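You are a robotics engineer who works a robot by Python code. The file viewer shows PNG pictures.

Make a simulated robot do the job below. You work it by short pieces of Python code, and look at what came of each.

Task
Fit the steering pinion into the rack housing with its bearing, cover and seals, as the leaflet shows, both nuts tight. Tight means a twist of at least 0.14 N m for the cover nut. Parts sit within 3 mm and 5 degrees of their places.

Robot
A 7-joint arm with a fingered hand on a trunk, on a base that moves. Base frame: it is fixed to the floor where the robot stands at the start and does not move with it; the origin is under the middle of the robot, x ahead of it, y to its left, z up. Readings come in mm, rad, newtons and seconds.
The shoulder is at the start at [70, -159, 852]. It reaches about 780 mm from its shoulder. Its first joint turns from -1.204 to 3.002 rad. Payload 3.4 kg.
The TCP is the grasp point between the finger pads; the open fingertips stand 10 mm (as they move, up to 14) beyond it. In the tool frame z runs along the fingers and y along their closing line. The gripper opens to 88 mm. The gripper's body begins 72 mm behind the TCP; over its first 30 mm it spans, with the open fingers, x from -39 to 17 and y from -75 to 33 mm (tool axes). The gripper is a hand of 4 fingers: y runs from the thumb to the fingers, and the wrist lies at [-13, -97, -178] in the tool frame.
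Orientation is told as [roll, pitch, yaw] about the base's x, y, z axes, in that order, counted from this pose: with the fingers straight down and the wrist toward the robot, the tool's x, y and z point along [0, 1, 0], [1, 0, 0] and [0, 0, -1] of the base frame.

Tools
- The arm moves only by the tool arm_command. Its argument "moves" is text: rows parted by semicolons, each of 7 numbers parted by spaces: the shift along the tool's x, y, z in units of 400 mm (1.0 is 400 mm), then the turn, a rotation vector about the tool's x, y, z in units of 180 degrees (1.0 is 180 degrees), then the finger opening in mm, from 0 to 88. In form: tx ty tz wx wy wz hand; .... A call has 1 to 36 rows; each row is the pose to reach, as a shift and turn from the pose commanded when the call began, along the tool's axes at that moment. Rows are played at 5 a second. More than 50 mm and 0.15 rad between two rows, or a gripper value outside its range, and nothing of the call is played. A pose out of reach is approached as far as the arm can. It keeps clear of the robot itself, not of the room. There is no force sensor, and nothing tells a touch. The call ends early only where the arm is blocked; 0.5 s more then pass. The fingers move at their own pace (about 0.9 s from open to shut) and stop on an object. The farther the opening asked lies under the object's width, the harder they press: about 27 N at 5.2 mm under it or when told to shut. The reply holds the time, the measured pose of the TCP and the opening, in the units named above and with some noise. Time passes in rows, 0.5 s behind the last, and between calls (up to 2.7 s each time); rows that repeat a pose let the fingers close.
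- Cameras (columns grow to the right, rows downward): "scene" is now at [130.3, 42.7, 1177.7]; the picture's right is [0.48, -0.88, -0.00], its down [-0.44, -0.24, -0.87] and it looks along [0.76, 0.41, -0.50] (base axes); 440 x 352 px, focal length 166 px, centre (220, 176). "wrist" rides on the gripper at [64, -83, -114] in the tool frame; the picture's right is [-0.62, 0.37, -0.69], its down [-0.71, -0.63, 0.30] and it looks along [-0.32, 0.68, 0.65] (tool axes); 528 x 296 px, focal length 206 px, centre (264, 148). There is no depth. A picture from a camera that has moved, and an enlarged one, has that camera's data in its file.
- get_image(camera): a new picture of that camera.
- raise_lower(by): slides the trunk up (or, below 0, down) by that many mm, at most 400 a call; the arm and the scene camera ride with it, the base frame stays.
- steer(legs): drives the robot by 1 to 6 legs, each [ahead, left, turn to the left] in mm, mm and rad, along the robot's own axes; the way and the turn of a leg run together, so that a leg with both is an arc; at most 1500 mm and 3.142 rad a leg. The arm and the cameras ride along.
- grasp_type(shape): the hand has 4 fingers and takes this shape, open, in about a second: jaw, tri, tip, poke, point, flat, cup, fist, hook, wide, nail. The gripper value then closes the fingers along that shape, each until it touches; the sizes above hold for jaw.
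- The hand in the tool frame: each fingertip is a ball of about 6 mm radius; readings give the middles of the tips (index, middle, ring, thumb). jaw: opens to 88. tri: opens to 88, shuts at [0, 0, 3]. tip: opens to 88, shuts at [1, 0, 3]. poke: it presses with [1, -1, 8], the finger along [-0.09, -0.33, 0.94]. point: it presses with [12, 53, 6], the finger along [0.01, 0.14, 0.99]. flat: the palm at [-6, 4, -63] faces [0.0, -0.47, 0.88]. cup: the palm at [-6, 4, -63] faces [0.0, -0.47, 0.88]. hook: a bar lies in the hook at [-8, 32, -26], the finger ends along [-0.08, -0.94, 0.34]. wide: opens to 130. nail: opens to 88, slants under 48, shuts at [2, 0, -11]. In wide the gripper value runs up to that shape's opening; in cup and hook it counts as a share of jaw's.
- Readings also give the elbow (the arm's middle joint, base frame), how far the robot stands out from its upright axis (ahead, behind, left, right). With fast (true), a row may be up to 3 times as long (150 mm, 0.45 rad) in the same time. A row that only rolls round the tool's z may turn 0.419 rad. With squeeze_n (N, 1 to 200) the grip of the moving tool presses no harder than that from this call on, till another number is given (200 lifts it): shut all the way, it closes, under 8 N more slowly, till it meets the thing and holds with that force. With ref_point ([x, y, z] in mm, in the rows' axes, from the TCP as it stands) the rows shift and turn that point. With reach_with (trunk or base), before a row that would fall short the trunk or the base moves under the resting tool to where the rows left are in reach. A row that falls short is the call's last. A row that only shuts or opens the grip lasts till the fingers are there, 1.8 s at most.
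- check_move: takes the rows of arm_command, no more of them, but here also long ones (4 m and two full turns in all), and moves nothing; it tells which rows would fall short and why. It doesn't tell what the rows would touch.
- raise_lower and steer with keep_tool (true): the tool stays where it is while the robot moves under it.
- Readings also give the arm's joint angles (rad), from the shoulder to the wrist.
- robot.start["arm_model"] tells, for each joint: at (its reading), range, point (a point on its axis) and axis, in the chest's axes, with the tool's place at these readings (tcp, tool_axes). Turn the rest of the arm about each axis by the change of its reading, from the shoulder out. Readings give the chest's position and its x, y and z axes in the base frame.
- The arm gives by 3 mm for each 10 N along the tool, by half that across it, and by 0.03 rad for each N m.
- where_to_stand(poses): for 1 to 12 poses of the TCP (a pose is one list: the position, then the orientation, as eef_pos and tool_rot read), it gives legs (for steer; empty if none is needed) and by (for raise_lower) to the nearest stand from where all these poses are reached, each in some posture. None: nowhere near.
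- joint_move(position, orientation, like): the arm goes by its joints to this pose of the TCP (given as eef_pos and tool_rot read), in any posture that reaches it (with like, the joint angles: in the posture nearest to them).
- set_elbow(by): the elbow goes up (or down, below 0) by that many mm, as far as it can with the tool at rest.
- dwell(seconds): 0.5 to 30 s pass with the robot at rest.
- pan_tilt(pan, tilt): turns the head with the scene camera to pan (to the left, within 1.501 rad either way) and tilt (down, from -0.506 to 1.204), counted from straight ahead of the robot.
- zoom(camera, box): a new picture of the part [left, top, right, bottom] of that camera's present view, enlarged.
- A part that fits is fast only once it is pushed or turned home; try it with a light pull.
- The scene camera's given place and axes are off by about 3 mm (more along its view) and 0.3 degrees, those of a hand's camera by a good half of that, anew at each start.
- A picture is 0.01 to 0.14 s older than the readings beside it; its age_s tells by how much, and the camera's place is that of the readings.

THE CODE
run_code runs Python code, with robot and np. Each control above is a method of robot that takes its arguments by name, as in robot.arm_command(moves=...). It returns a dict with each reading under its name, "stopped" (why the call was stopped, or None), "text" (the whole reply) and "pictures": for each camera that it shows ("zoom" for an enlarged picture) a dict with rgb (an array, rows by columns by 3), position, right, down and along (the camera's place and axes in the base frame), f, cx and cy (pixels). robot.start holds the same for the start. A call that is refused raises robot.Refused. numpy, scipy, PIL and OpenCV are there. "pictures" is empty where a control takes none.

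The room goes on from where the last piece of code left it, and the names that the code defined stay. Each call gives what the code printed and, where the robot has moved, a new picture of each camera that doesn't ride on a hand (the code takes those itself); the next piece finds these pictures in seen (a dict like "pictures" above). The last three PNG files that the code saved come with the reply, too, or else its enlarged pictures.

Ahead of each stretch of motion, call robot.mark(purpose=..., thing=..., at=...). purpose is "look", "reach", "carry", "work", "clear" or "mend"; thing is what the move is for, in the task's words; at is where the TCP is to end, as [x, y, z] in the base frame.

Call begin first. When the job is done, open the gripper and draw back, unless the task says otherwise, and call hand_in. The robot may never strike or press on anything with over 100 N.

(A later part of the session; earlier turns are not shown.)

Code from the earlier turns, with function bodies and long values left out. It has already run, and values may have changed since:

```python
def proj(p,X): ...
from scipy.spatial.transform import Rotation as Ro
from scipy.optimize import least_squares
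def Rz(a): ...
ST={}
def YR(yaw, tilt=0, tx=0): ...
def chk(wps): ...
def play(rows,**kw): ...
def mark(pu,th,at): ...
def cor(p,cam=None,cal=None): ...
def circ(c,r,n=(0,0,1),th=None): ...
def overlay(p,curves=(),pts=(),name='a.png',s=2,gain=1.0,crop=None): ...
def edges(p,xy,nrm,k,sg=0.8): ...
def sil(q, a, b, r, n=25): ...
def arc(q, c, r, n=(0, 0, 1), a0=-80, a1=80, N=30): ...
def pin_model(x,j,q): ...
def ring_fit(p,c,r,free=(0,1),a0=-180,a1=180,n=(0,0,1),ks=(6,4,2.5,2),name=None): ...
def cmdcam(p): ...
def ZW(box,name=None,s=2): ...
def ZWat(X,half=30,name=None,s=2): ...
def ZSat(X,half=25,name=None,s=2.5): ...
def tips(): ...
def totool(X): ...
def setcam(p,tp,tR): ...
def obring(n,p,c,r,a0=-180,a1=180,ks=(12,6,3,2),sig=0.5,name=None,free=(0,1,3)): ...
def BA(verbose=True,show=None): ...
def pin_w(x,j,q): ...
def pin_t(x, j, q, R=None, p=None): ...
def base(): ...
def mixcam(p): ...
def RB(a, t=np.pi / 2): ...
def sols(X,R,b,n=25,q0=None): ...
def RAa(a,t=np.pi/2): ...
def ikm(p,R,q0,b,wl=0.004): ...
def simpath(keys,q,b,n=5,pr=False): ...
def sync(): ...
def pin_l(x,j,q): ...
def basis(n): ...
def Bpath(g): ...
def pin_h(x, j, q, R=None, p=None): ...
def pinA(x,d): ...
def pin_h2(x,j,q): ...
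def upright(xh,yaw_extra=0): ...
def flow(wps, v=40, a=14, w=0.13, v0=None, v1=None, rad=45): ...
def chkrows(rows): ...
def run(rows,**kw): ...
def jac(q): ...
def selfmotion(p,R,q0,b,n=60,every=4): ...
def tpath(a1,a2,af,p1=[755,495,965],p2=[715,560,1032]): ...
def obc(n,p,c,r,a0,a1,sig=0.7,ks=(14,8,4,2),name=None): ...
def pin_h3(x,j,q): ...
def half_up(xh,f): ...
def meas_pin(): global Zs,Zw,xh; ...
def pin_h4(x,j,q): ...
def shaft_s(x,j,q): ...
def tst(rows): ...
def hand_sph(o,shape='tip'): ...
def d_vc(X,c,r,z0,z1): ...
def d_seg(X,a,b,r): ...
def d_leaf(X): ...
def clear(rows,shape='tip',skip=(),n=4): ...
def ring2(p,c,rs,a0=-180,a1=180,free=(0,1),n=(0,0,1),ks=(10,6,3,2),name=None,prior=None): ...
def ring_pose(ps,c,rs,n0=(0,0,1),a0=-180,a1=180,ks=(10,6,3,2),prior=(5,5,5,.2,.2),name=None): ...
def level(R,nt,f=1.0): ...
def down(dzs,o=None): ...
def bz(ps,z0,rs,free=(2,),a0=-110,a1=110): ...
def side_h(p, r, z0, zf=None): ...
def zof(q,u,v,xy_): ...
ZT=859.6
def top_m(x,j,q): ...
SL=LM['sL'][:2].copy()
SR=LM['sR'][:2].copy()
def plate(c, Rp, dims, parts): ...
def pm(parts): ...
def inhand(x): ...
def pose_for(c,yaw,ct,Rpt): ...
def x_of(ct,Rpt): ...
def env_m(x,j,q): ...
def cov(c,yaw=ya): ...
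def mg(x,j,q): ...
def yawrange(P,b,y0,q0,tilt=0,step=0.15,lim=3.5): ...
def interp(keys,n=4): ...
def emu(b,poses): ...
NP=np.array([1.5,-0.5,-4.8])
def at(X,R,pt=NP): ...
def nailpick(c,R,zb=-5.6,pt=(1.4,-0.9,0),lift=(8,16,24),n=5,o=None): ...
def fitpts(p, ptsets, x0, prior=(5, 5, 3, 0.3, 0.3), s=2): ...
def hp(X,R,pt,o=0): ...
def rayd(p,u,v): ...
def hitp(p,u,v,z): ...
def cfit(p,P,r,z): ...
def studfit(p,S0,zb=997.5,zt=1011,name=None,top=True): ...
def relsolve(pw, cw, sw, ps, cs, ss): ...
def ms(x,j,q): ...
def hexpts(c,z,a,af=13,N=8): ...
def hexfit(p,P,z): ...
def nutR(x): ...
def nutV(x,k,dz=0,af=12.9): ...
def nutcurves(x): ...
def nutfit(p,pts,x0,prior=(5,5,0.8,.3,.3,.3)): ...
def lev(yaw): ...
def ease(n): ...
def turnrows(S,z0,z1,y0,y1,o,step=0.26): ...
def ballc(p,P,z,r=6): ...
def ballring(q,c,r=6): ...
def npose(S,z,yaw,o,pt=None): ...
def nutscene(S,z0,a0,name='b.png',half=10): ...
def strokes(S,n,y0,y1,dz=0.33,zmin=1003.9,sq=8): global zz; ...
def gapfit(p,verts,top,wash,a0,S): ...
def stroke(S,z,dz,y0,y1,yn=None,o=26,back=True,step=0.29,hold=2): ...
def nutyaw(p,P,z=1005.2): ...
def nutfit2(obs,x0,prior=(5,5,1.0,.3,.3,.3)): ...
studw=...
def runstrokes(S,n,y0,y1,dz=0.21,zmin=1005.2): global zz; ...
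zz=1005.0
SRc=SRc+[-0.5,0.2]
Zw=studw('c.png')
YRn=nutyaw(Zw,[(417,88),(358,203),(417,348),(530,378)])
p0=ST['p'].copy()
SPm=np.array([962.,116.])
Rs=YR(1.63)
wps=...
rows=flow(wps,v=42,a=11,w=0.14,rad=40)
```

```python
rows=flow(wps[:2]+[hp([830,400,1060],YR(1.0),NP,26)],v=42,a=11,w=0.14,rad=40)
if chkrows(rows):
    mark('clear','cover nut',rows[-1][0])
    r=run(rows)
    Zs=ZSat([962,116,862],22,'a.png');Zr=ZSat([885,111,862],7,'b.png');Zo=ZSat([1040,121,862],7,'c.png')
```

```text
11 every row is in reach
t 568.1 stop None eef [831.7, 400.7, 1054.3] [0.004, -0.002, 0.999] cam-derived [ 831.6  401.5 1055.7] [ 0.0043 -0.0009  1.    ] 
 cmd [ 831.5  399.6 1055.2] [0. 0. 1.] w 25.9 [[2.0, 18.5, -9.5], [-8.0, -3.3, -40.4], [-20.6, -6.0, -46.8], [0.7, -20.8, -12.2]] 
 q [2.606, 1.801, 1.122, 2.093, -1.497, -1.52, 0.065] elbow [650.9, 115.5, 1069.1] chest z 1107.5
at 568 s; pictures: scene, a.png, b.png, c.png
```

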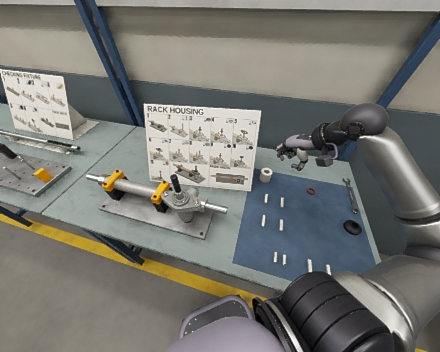

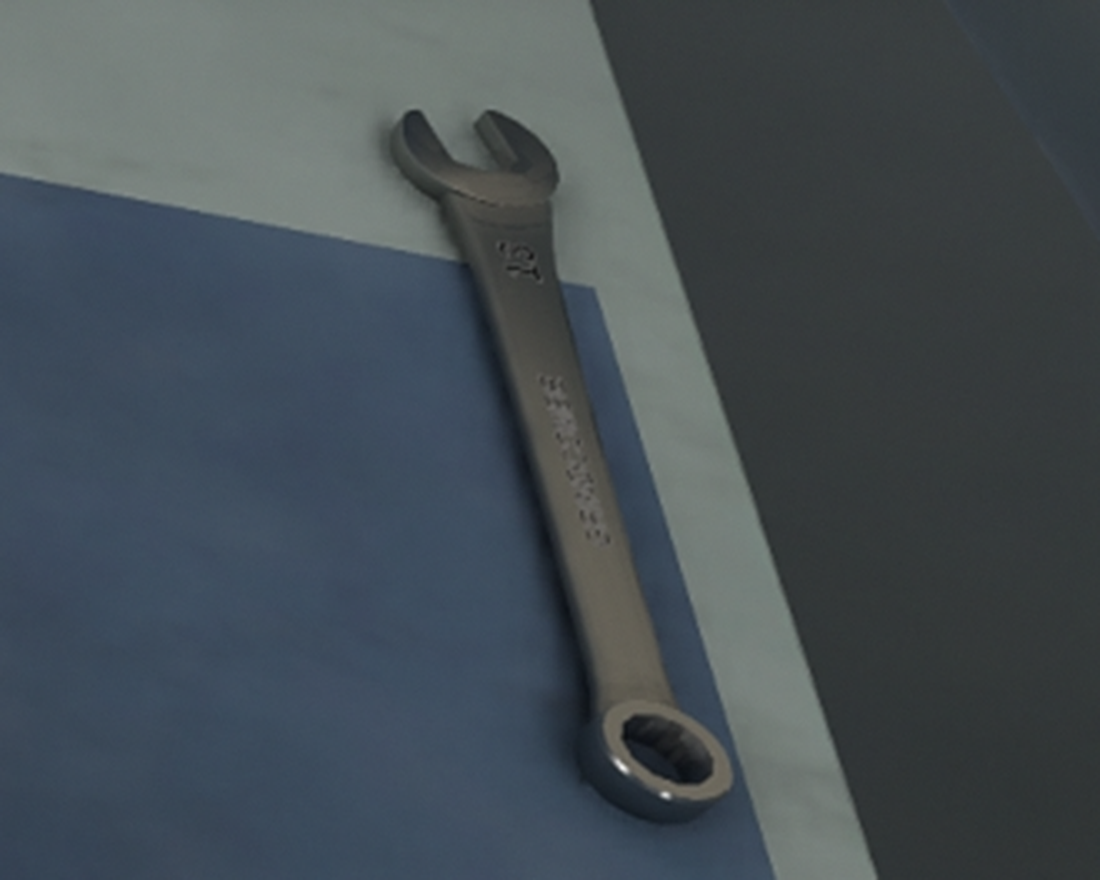

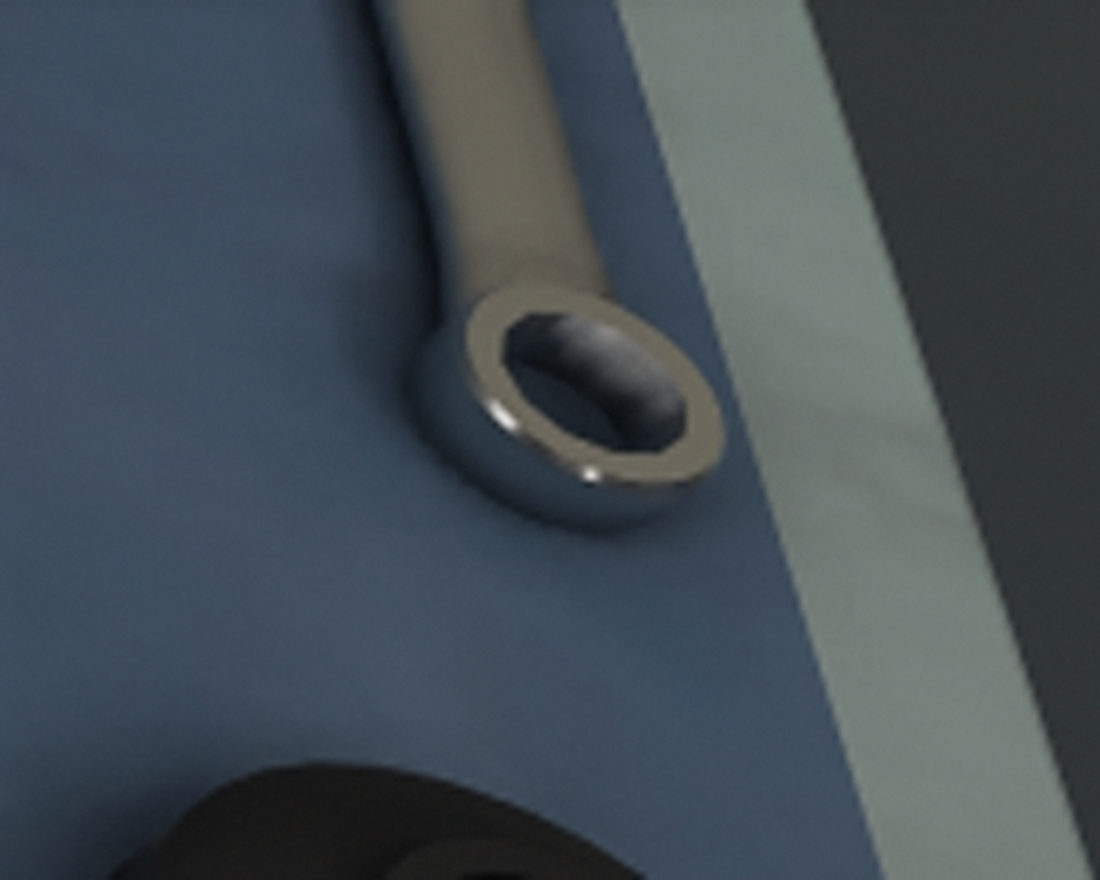

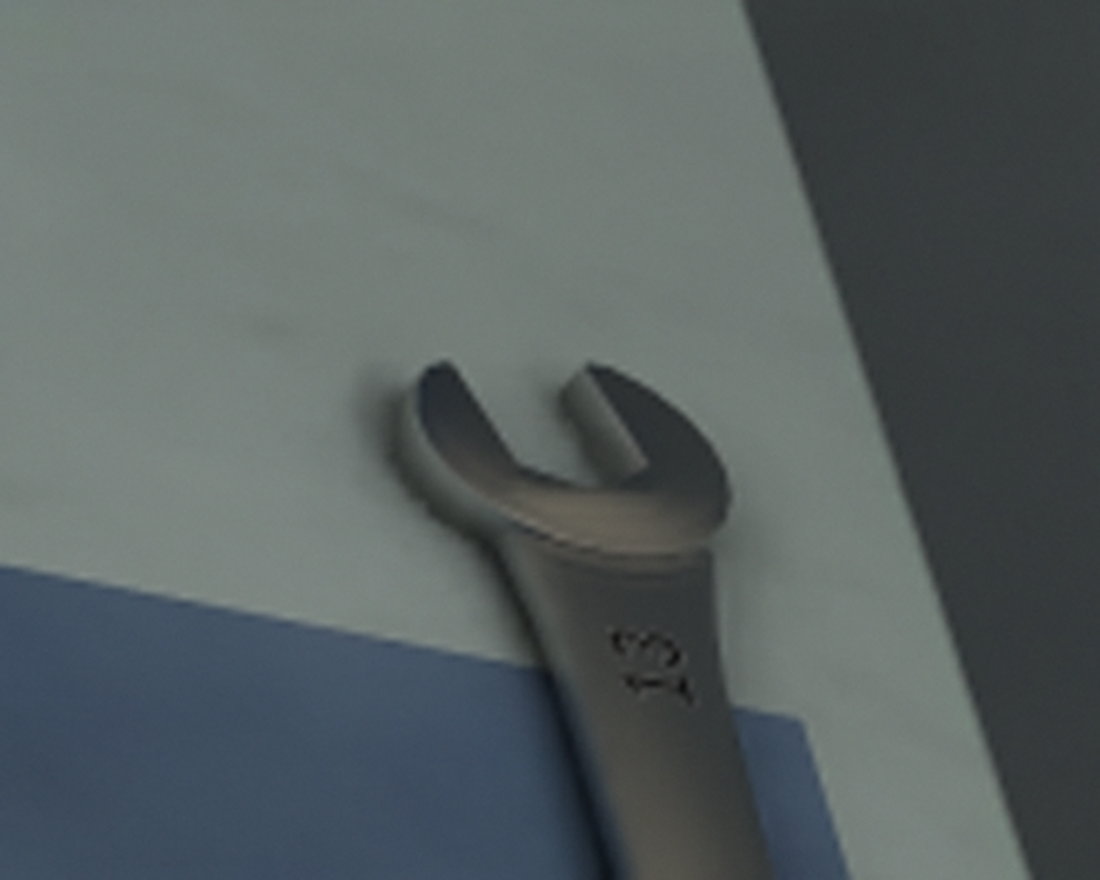

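```python
def H2(p,u,v,z): return hitp(p,u,v,ZT+z)[:2].round(1)
print('jaw L tip,root',H2(Zo,450,363,5.8),H2(Zo,516,464,5.8),'jaw R tip,root',H2(Zo,587,364,5.8),H2(Zo,648,463,5.8),'throat',H2(Zo,590,489,5.8))
print('R inner wall bottom',H2(Zo,560,400,0),H2(Zo,618,487,0),'head sides',H2(Zo,418,405,5.8),H2(Zo,731,495,5.8))
rc,e=cfit(Zr,[(467,340),(490,295),(540,283),(620,303),(690,360),(724,425),(705,472),(650,484),(580,468),(500,410)],10.7,ZT+9);print('ring',rc,e)
print([np.linalg.norm(hitp(Zr,u,v,ZT+9)[:2]-rc[:2]).round(1) for u,v in [(503,345),(520,316),(560,312),(612,327),(660,362),(687,402),(683,440),(650,452),(600,446),(545,415),(510,375)]])
print('ring bottom',cfit(Zr,[(412,390),(440,450),(510,505),(590,528),(650,520)],10.7,ZT))
for v,ul,ur in ((215,458,551),(300,488,565),(400,518,590),(500,548,617),(600,578,645),(680,598,668)):
    a,b=H2(Zs,ul,v,5.8),H2(Zs,ur,v,5.8);print(v,a,b,(a+b)/2,abs(a-b)@[0.07,1])
overlay(Zs,[],name='a.png',s=2.5,gain=1.7);
```

```text
jaw L tip,root [1044.2  131.7] [1031.2  127. ] jaw R tip,root [1048.9  118. ] [1035.9  113.9] throat [1030.   120.1]
R inner wall bottom [1048.9  117.7] [1037.6  113.5] head sides [1036.7  135.6] [1033.9  106.4]
ring [887.22811677 110.77232169 868.6       ] 0.55
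[np.float64(7.3), np.float64(7.5), np.float64(7.3), np.float64(7.4), np.float64(7.4), np.float64(7.5), np.float64(7.5), np.float64(7.1), np.float64(7.1), np.float64(7.0), np.float64(7.2)]
ring bottom (array([888.26821943, 110.07969416, 859.6       ]), np.float64(0.2))
215 [1015.2  127.8] [1021.6  109.7] [1018.4   118.75] 18.54799999999999
300 [992.8 125. ] [998.  110.4] [995.4 117.7] 14.963999999999997
400 [967.3 122.9] [972.1 109.5] [969.7 116.2] 13.736000000000011
500 [943.1 120.9] [947.5 108.4] [945.3  114.65] 12.807999999999998
600 [919.9 118.9] [924.1 107.1] [922. 113.] 12.094000000000015
680 [901.9 118.1] [906.2 106. ] [904.05 112.05] 12.401
at 568 s; pictures: a.png
```

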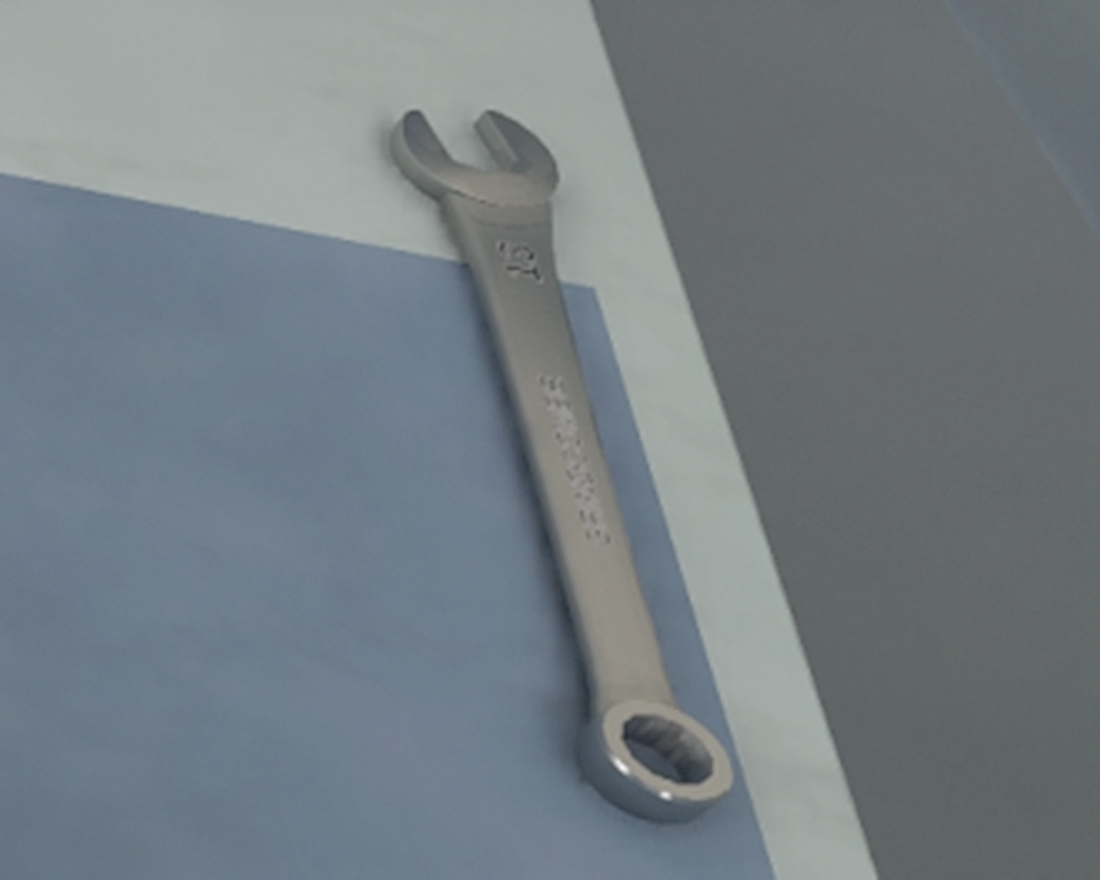

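```python
SPm=np.array([967.,116.]);ys=-1.51;Rs=YR(ys)
wps=[hp([900,280,1020],YR(-0.2),NP,26),hp([960,135,950],Rs,NP,26),hp([*SPm,ZT+45],Rs,NP,26),hp([*SPm,ZT+22],Rs,NP,26)]
rows=flow(wps,v=42,a=11,w=0.14,rad=40)
ok=chkrows(rows+[hp([*SPm,ZT-1],Rs,NP,26)]);print(clear(rows,'nail'))
def sp(S,z,yaw,L=71): R=YR(yaw);return (np.array([S[0],S[1],z])-R@[L,0,-8],R)
keys=[(ST['p'],ST['R'])]+[(p,R) for p,R,o in wps]+[(np.array([960,140,960.]),YR(-1.4)),(np.array([900,330,1040.]),YR(0.3)),sp(SR,1030,2.0,110),sp(SR,1003,2.0),sp(SR,1003,1.1),sp(SR,1003,1.1,100),sp(SL,1040,2.0,110),sp(SL,1003,3.0,100),sp(SL,1003,3.0),sp(SL,1003,2.0)]
print(simpath(keys,np.array(ST['r']['joint angles']),base(),n=8,pr=True))
```

```text
24 every row is in reach
[(8.7, 'table', 'itip', 22), (102.3, 'boot', 'ring', 22), (123.1, 'leaflet', 'idip', 0), (150.0, 'holder', 'itip', 4)]
     [ 1.88  1.88  1.62  2.08 -2.05 -1.59  1.  ] [ 612.   87. 1091.]
     [ 1.27  1.64  1.89  1.41 -2.16 -1.83  1.88] [ 666.  125. 1115.]
     [ 1.25  1.63  1.77  1.33 -2.13 -1.67  1.91] [ 668.  126. 1110.]
     [ 1.26  1.62  1.68  1.32 -2.11 -1.61  1.95] [ 670.  128. 1107.]
     [ 1.3   1.67  1.91  1.46 -2.18 -1.82  1.79] [ 661.  120. 1117.]
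     [ 1.65  1.83  1.87  2.02 -1.77 -1.38  0.58] [ 621.   92. 1113.]
     [ 1.72  0.91  1.66  1.7  -1.14 -1.2  -0.53] [ 756.  300. 1139.]
     [ 1.77  1.    1.53  1.91 -1.16 -1.07 -0.45] [ 752.  276. 1142.]
     [ 1.96  1.25  1.42  2.37 -1.78 -1.16  0.79] [ 727.  207. 1147.]
     [ 1.98  1.31  1.39  2.32 -1.74 -1.13  0.67] [ 719.  191. 1142.]
     [ 1.78  0.57  1.57  1.35 -1.09 -1.16 -0.55] [ 749.  395. 1161.]
     [ 1.74 -0.01  1.45  0.66 -0.72 -1.66 -1.59] [ 671.  536. 1151.]
     [ 1.88  0.14  1.21  0.97 -0.5  -1.5  -1.6 ] [ 695.  499. 1183.]
     [ 2.2   0.51  0.89  1.6  -0.57 -0.74 -0.74] [ 721.  382. 1244.]
(np.float64(0.0), np.float64(0.15), np.float64(0.19), array([ 2.2 ,  0.51,  0.89,  1.6 , -0.57, -0.74, -0.74]), array([ 721.,  382., 1244.]))
at 568 s; pictures: scene
```

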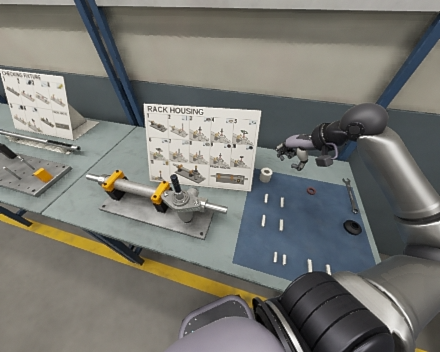

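```python
mark('reach','spanner',at([*SPm,ZT],Rs))
r=run(rows)
Zw=ZWat([*(SPm+[30,2]),ZT+5],65);
ds=np.array([np.cos(0.061),np.sin(0.061),0])
overlay(Zw,[np.array([[*SPm,ZT+5.6]])+np.linspace(-80,70,31)[:,None]*ds,np.array([[1044.2,131.7,ZT+5.8],[1031.2,127,ZT+5.8],[1048.9,118,ZT+5.8],[1035.9,113.9,ZT+5.8]])],tips(),name='a.png',gain=1.5)
Zo=ZWat([1037,122,ZT+4],22);overlay(Zo,[],name='b.png',gain=1.6);
Zh=ZWat([*SPm,ZT+5],28);overlay(Zh,[],name='c.png',gain=1.6);
```

```text
t 573.3 stop None eef [965.7, 116.5, 876.4] [-0.001, 0.005, -1.51] cam-derived [964.8 117.1 875.4] [-0.0021  0.0038 -1.5108] 
 cmd [965.5 115.4 876.8] [ 0.    0.   -1.51] w 25.9 [[2.0, 18.5, -9.5], [-8.0, -3.3, -40.4], [-20.6, -6.0, -46.8], [0.7, -20.8, -12.2]] 
 q [2.272, 1.653, 0.768, 1.335, -2.204, -1.681, 1.911] elbow [668.8, 127.6, 1092.5] chest z 1107.5
at 573 s; pictures: scene, a.png, b.png, c.png
```

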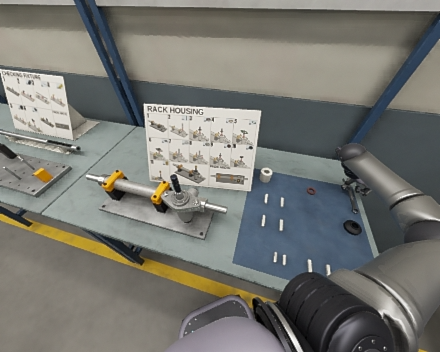

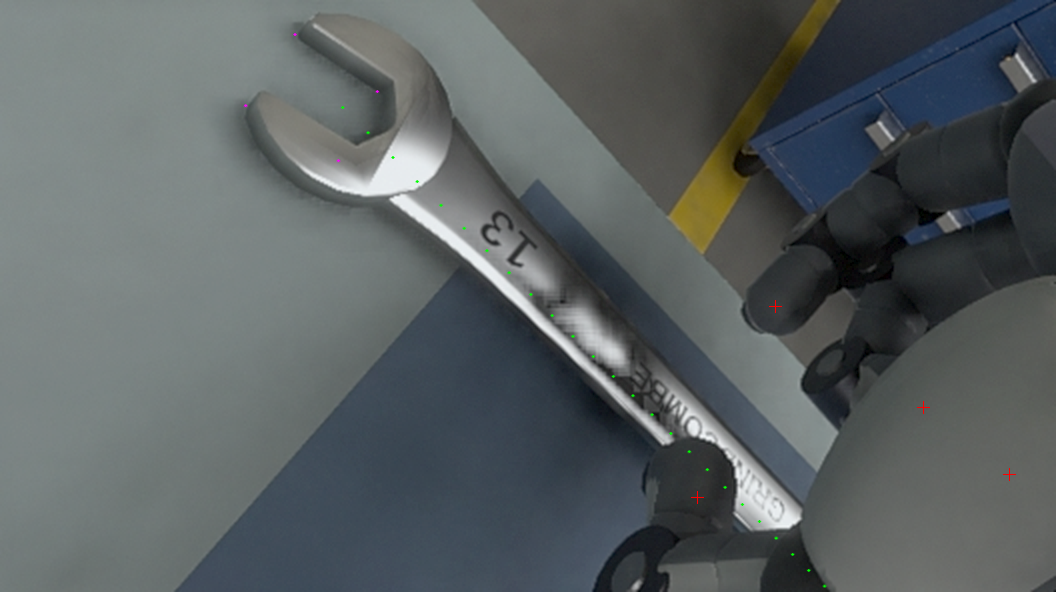

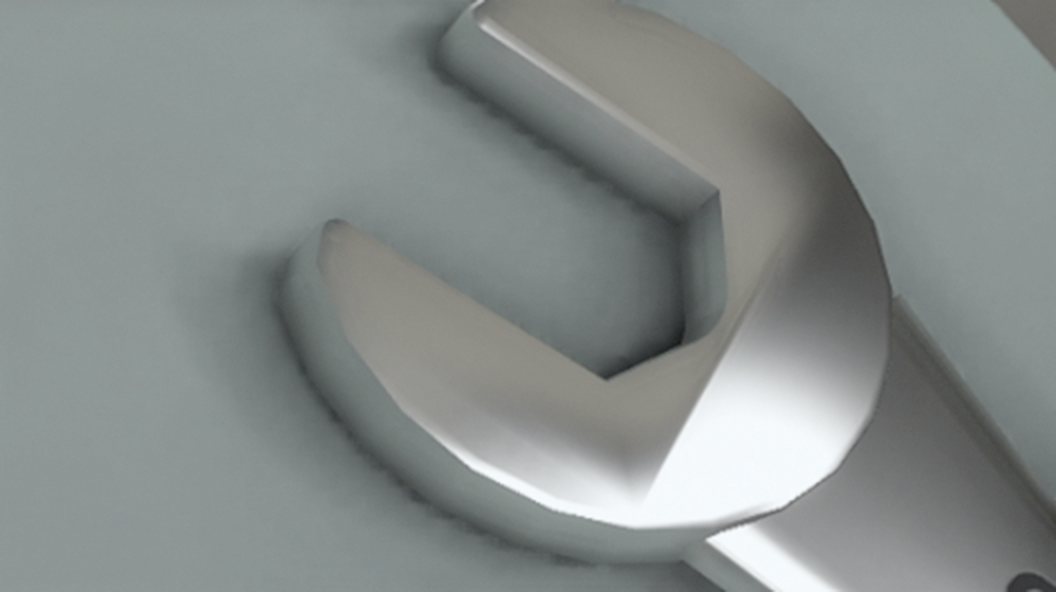

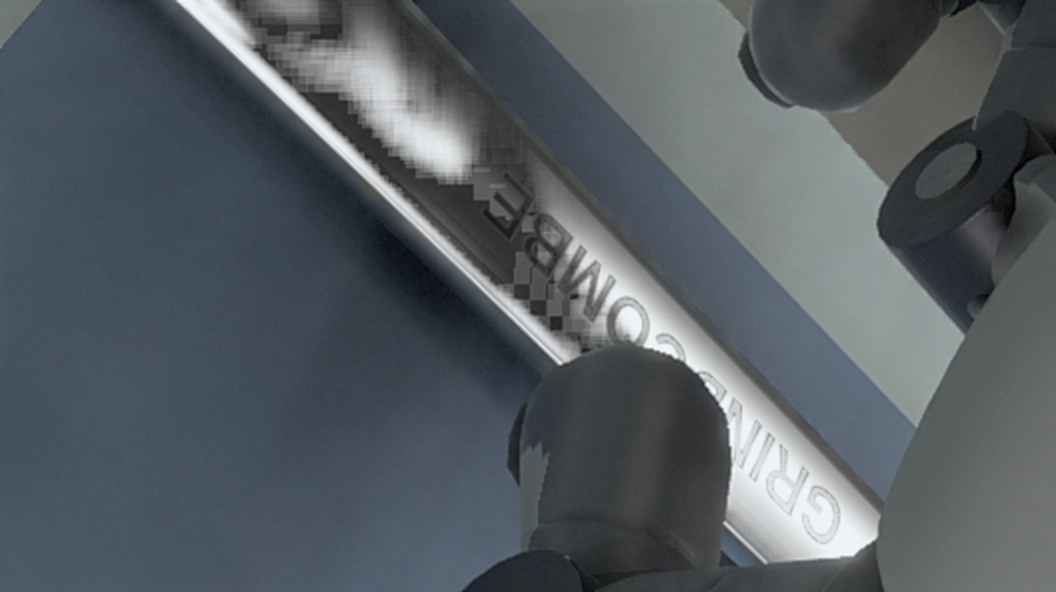

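```python
zt=ZT+0.6
Cb=hitp(Zo,681,224,zt);o,d=rayd(Zo,720,190);t=((Cb-o)[:2]@d[:2])/(d[:2]@d[:2]);TH=(o+t*d)[2]-zt;print('thick',TH)
J={k:hitp(Zo,*uv_,zt+TH) for k,uv_ in dict(A=(340,220),B=(607,380),C=(720,190),D=(485,22),T=(718,325)).items()}
ja=(J['A']-J['B'])+(J['D']-J['C']);ja/=np.linalg.norm(ja);jn=np.cross([0,0,1],ja);jc=(J['B']+J['C'])/2+ja*3.9
print('jaw az',np.arctan2(ja[1],ja[0]),'centre',jc,{k:(round((v-jc)@ja,2),round((v-jc)@jn,2)) for k,v in J.items()})
JM={k:np.array([(v-jc)@ja,(v-jc)@jn,0]) for k,v in J.items()}
far=[hitp(Zh,u,v,zt+4.6) for u,v in ((415,0),(560,170),(720,342),(880,500))];near=[hitp(Zh,u,v,zt+2.6) for u,v in ((160,0),(370,200),(555,365),(750,560))]
print(np.round(far,1),np.round(near,1))
```

```text
thick 4.615921188171228
jaw az 0.3267587524519449 centre [1037.30832258  117.48902892  864.81592119] {'A': (np.float64(10.03), np.float64(7.22)), 'B': (np.float64(-3.86), np.float64(6.83)), 'C': (np.float64(-3.94), np.float64(-6.83)), 'D': (np.float64(9.72), np.float64(-7.22)), 'T': (np.float64(-7.18), np.float64(0.41))}
[[988.4 105.9 864.8]
 [970.7 106.2 864.8]
 [950.8 105.5 864.8]
 [929.8 103.8 864.8]] [[1001.9  120.9  862.8]
 [ 980.8  119.3  862.8]
 [ 961.1  117.1  862.8]
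 [ 937.4  115.9  862.8]]
at 573 s; pictures: none, as the robot has not moved
```

```python
SPICK=np.array([967.3,112.4])
r=nailpick(SPICK,Rs,zb=-5.4,pt=(2.3,-0.7,0),n=6,lift=(4,10,18,26))
SPICKP=ST['p']-[0,0,26]
jt=totool(jc+[0,0,26-0.8]);print(jt)
Zo=ZWat(ST['p']+ST['R']@jt,26);overlay(Zo,[],name='a.png',gain=1.6)
Zh=ZWat(ST['p']+ST['R']@[2,0,-8],28);overlay(Zh,[],tips(),name='b.png',gain=1.6)
Zs=ZSat([962,116,885],22);overlay(Zs,[],name='c.png',gain=1.5,s=2.5);
```

```text
t 576.6 stop None eef [965.4, 112.7, 878.9] [0.001, 0.005, -1.51] cam-derived [965.8 112.6 879.6] [-0.0003  0.0029 -1.5119] 
 cmd [965.  111.6 880.2] [ 0.    0.   -1.51] w 7.8 [[3.0, 9.4, -10.2], [-6.5, -2.7, -47.6], [-21.5, -6.0, -52.7], [2.1, -11.7, -10.8]] 
 q [2.278, 1.663, 0.785, 1.33, -2.22, -1.689, 1.894] elbow [665.7, 126.6, 1089.3] chest z 1107.5
[72.48818398 -1.52599944 -9.81592119]
at 577 s; pictures: scene, a.png, b.png, c.png
```

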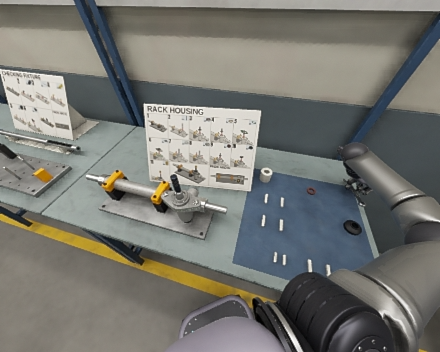

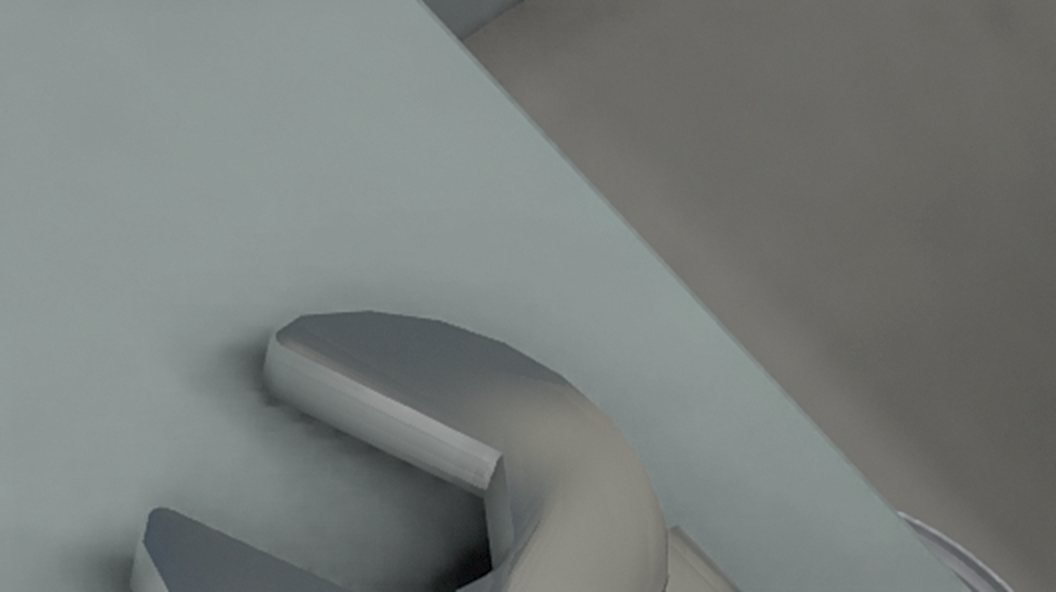

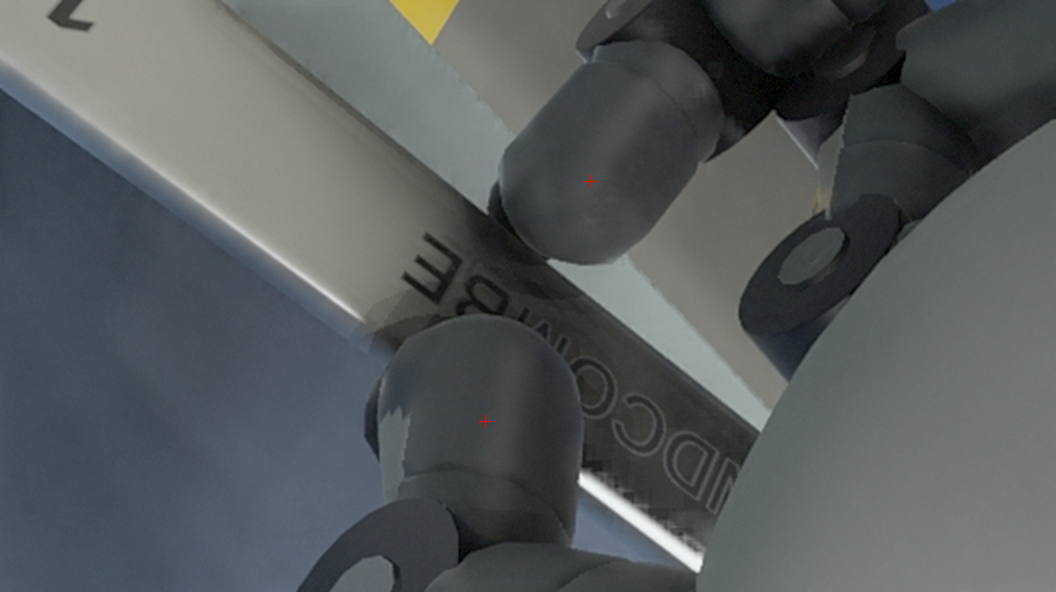

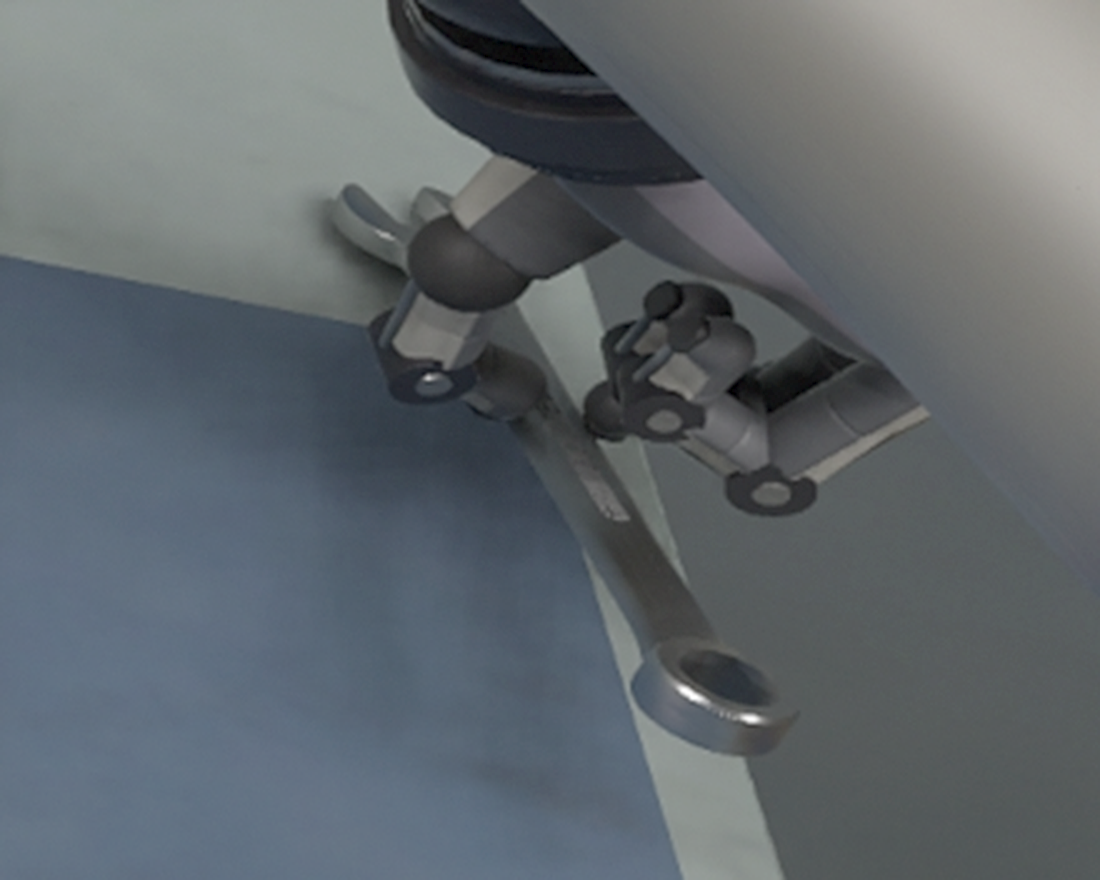

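```python
Zw=ZWat(ST['p']+ST['R']@[38,0,3],62);overlay(Zw,[],tips(),name='a.png',gain=1.6)
Zh=ZWat(ST['p']+ST['R']@[2,0,-6],15);overlay(Zh,[],tips(),name='b.png',gain=2.0)
Zs2=ZSat(ST['p']+[0,0,6],8);overlay(Zs2,[],name='c.png',gain=1.8,s=2.5);
```

```text
at 577 s; pictures: a.png, b.png, c.png
```

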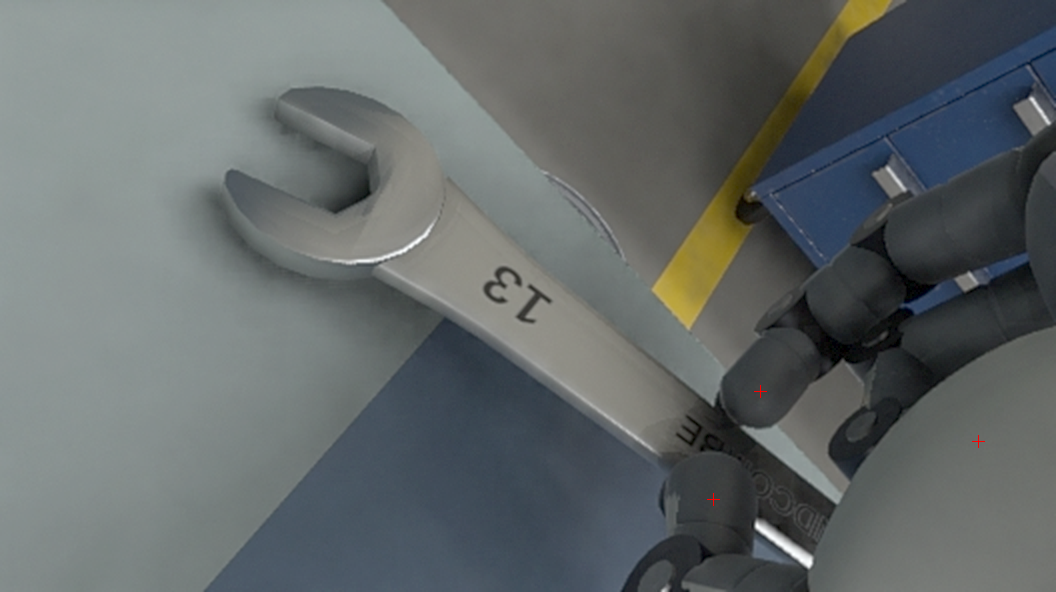

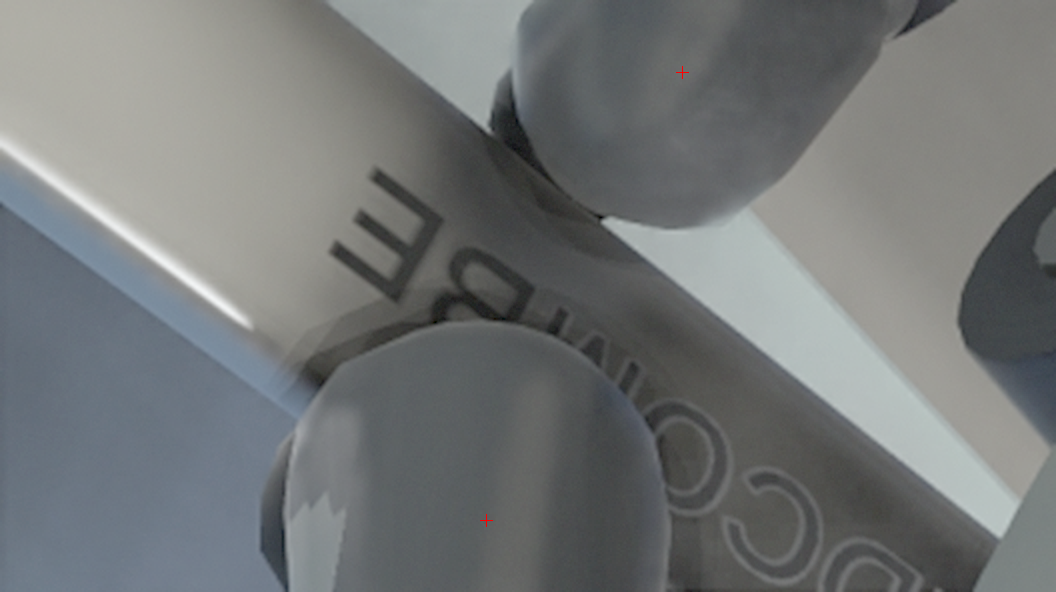

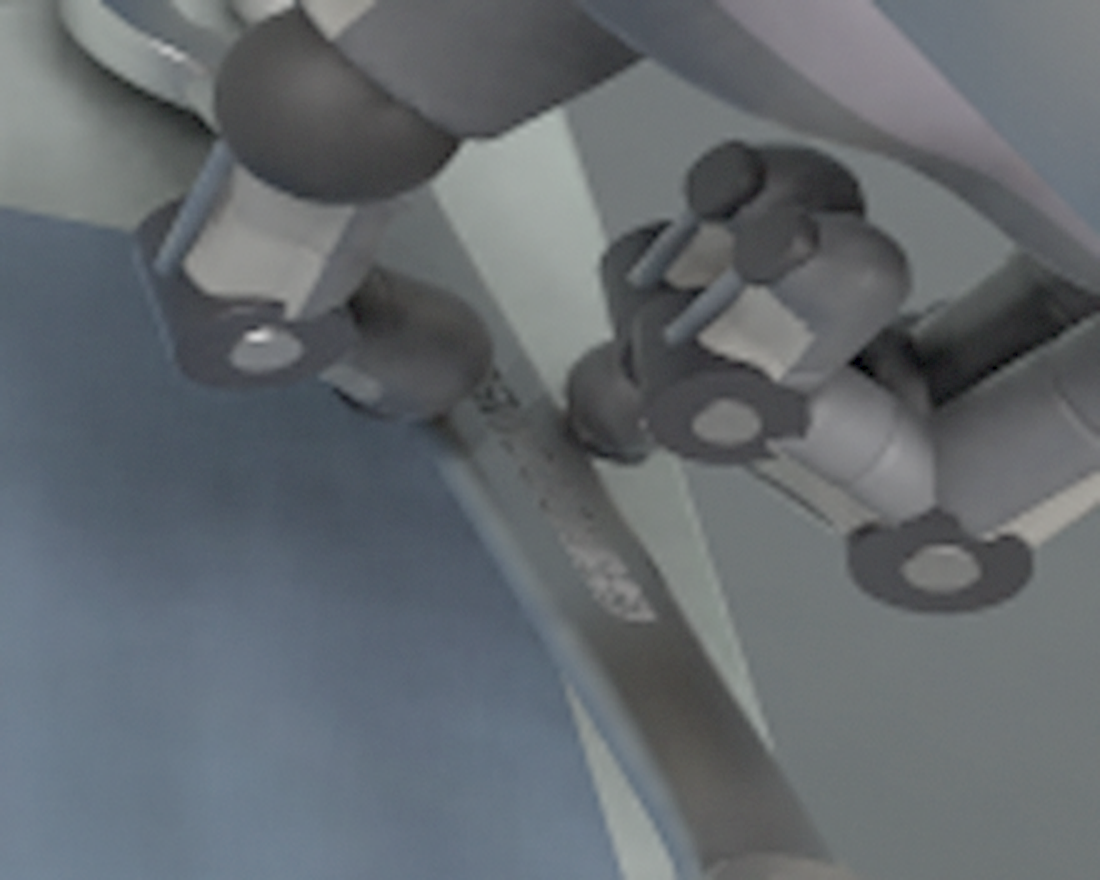

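```python
PV=np.array([2.5,-1.0,-6.0])
v0=ST['p']+ST['R']@PV
rows=[hp(v0+[0,0,0.0],YR(ys,t),PV) for t in (0.06,0.14,0.22,0.29,0.36,0.43,0.48)]
print(chkrows(rows),clear([(p,R,8) for p,R,o in rows],'nail'))
mark('carry','spanner',rows[-1][0])
r=run(rows)
Zw=ZWat(ST['p']+ST['R']@[38,0,12],62);overlay(Zw,[],tips(),name='a.png',gain=1.6)
Zh=ZWat(ST['p']+ST['R']@[2,0,-6],15);overlay(Zh,[],tips(),name='b.png',gain=2.0)
Zs=ZSat([962,116,885],22);overlay(Zs,[],name='c.png',gain=1.5,s=2.5);
```

```text
7 every row is in reach
True [(11.8, 'table', 'itip', 2), (78.1, 'boot', 'palm', 6), (221.3, 'holder', 'wrist', 6), (258.2, 'leaflet', 'wrist', 0)]
t 578.4 stop None eef [968.1, 113.0, 880.5] [0.481, -0.001, -1.51] cam-derived [967.9 112.9 881.1] [ 0.4824  0.0001 -1.51  ] 
 cmd [968.1 111.7 879.7] [ 0.48  0.   -1.51] w 6.2 [[4.5, 9.4, -9.9], [-7.1, -2.1, -49.7], [-22.0, -4.2, -55.2], [2.1, -11.7, -10.8]] 
 q [2.321, 2.039, 0.901, 1.724, -2.656, -1.527, 2.143] elbow [594.1, 93.5, 1021.9] chest z 1107.7
at 578 s; pictures: scene, a.png, b.png, c.png
```

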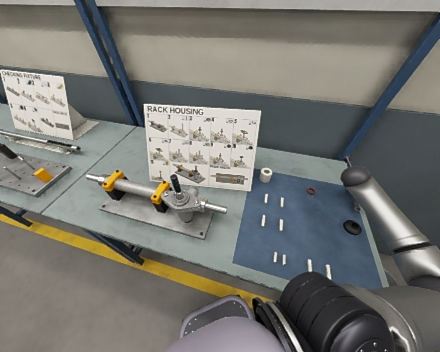

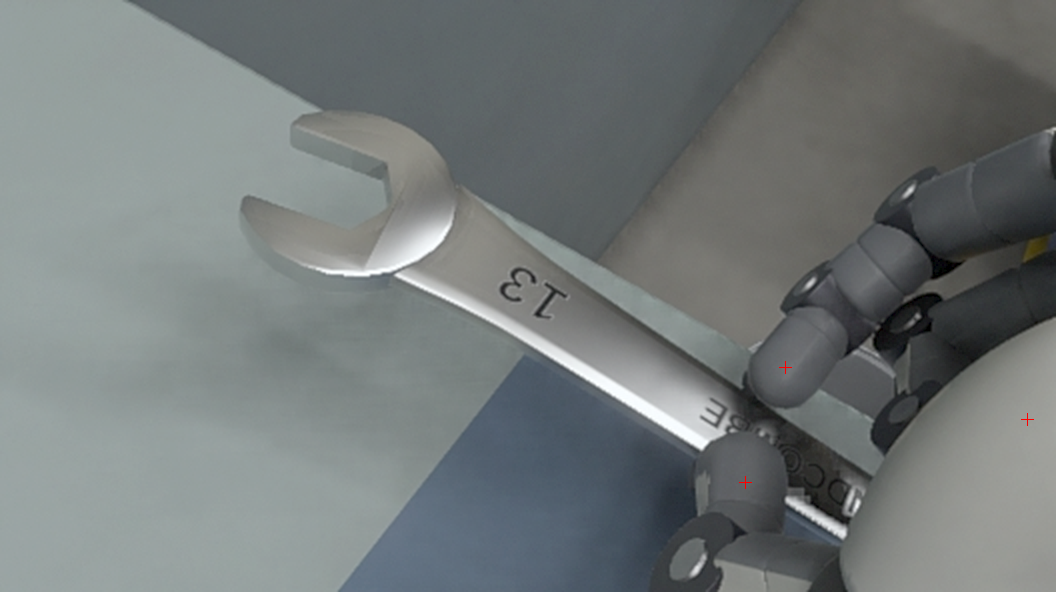

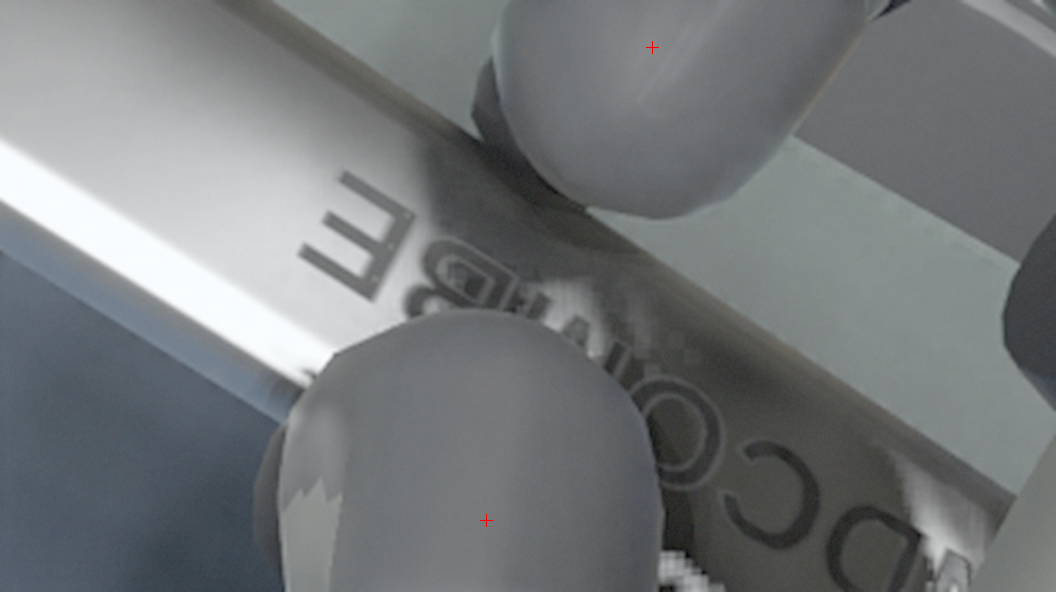

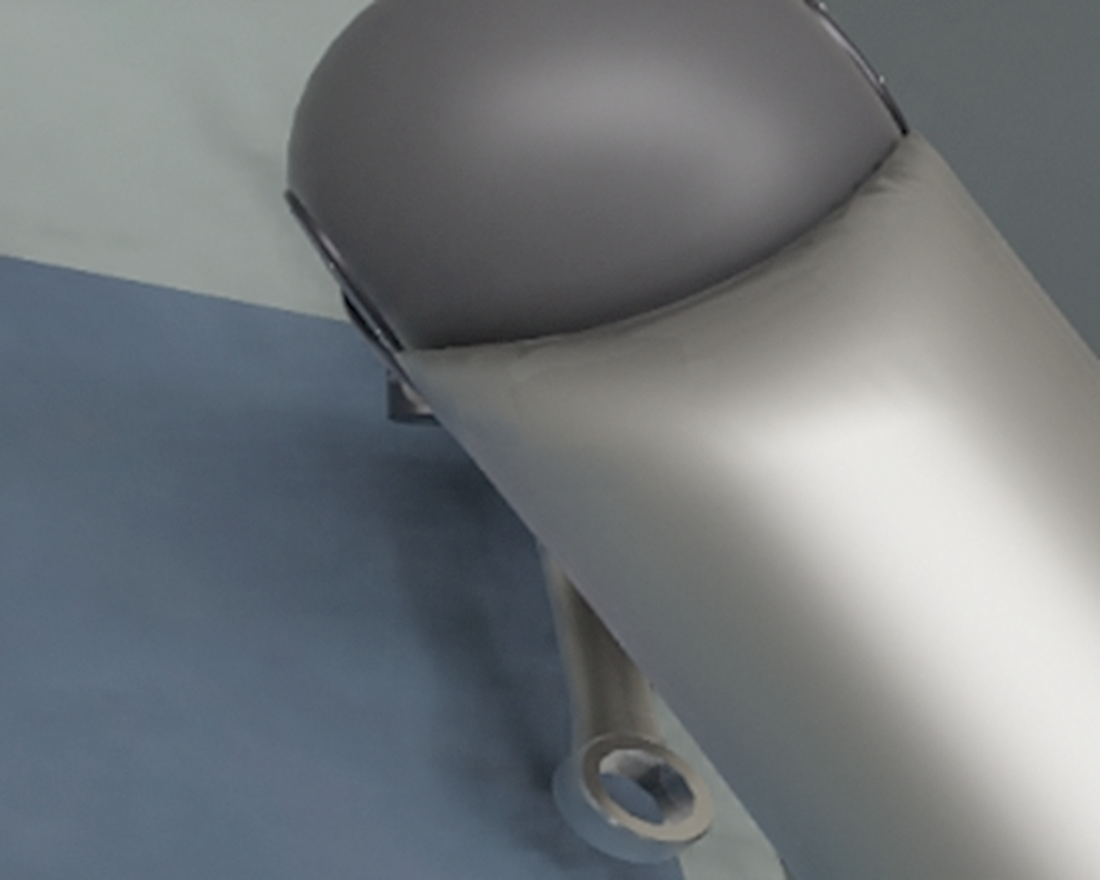

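```python
JA=0.2658   # jaw axis against the handle
def spR(x): return Ro.from_euler('xyz',[x[4],x[5],x[3]]).as_matrix()   # x: jaw centre (top face), handle yaw, roll, pitch
SPM={k:Rz(JA)@v for k,v in JM.items()};SPM['ring']=np.array([-149.6,0,1.7]);SPM['pinch']=np.array([-70.2,0,-0.6])
for k in 'ABCD': SPM[k+'b']=SPM[k]-[0,0,TH]
def spP(x,k): return x[:3]+spR(x)@SPM[k]
def spfit(obs,x0,pinch=None,prior=(10,10,10,.3,.3,.3)):
    def f(x):
        out=[(x-x0)/np.array(prior)]
        for p,pts,sg in obs:
            q=cor(p);s=2 if p['rgb'].shape[1]==528 else 2.5
            out+=[(proj(q,spP(x,k))*s-np.array(uv_))/sg for k,uv_ in pts.items()]
        if pinch is not None: out.append((spP(x,'pinch')-pinch)/np.array([2,1,1]))
        return np.concatenate(out)
    r=least_squares(f,x0);return r.x,np.abs(r.fun).max()
def spcurves(x):
    L=lambda a,b:spP(x,a)+(spP(x,b)-spP(x,a))*np.linspace(0,1,8)[:,None]
    return [np.vstack([L('A','B'),L('B','T'),L('T','C'),L('C','D')]),np.vstack([L('Ab','Bb'),L('Cb','Db')]),x[:3]+np.linspace(0,1,30)[:,None]*(spP(x,'ring')-x[:3]),circ(spP(x,'ring'),10.7,spR(x)[:,2])[::3]]
pv=ST['p']+ST['R']@PV
x0=np.array([*(pv+[70,4,0]),0.061,0,0])
xs,e=spfit([(Zw,dict(A=(247,197),B=(340,227),C=(386,166),D=(298,123)),1.5),(Zs,dict(ring=(647,790)),10)],x0,pv);print(xs.round(3),e,totool(xs[:3]),totool(spP(xs,'pinch')))
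overlay(Zw,spcurves(xs),tips(),name='a.png',gain=1.6);overlay(Zs,spcurves(xs),name='c.png',gain=1.5,s=2.5);
```

```text
[1038.988  117.991  890.371    0.048   -0.052   -0.071] 3.3790188306866944 [68.01979806 -1.92472245 23.40756058] [ 3.3658586  -2.79292093 -3.93314795]
at 578 s; pictures: a.png, c.png
```

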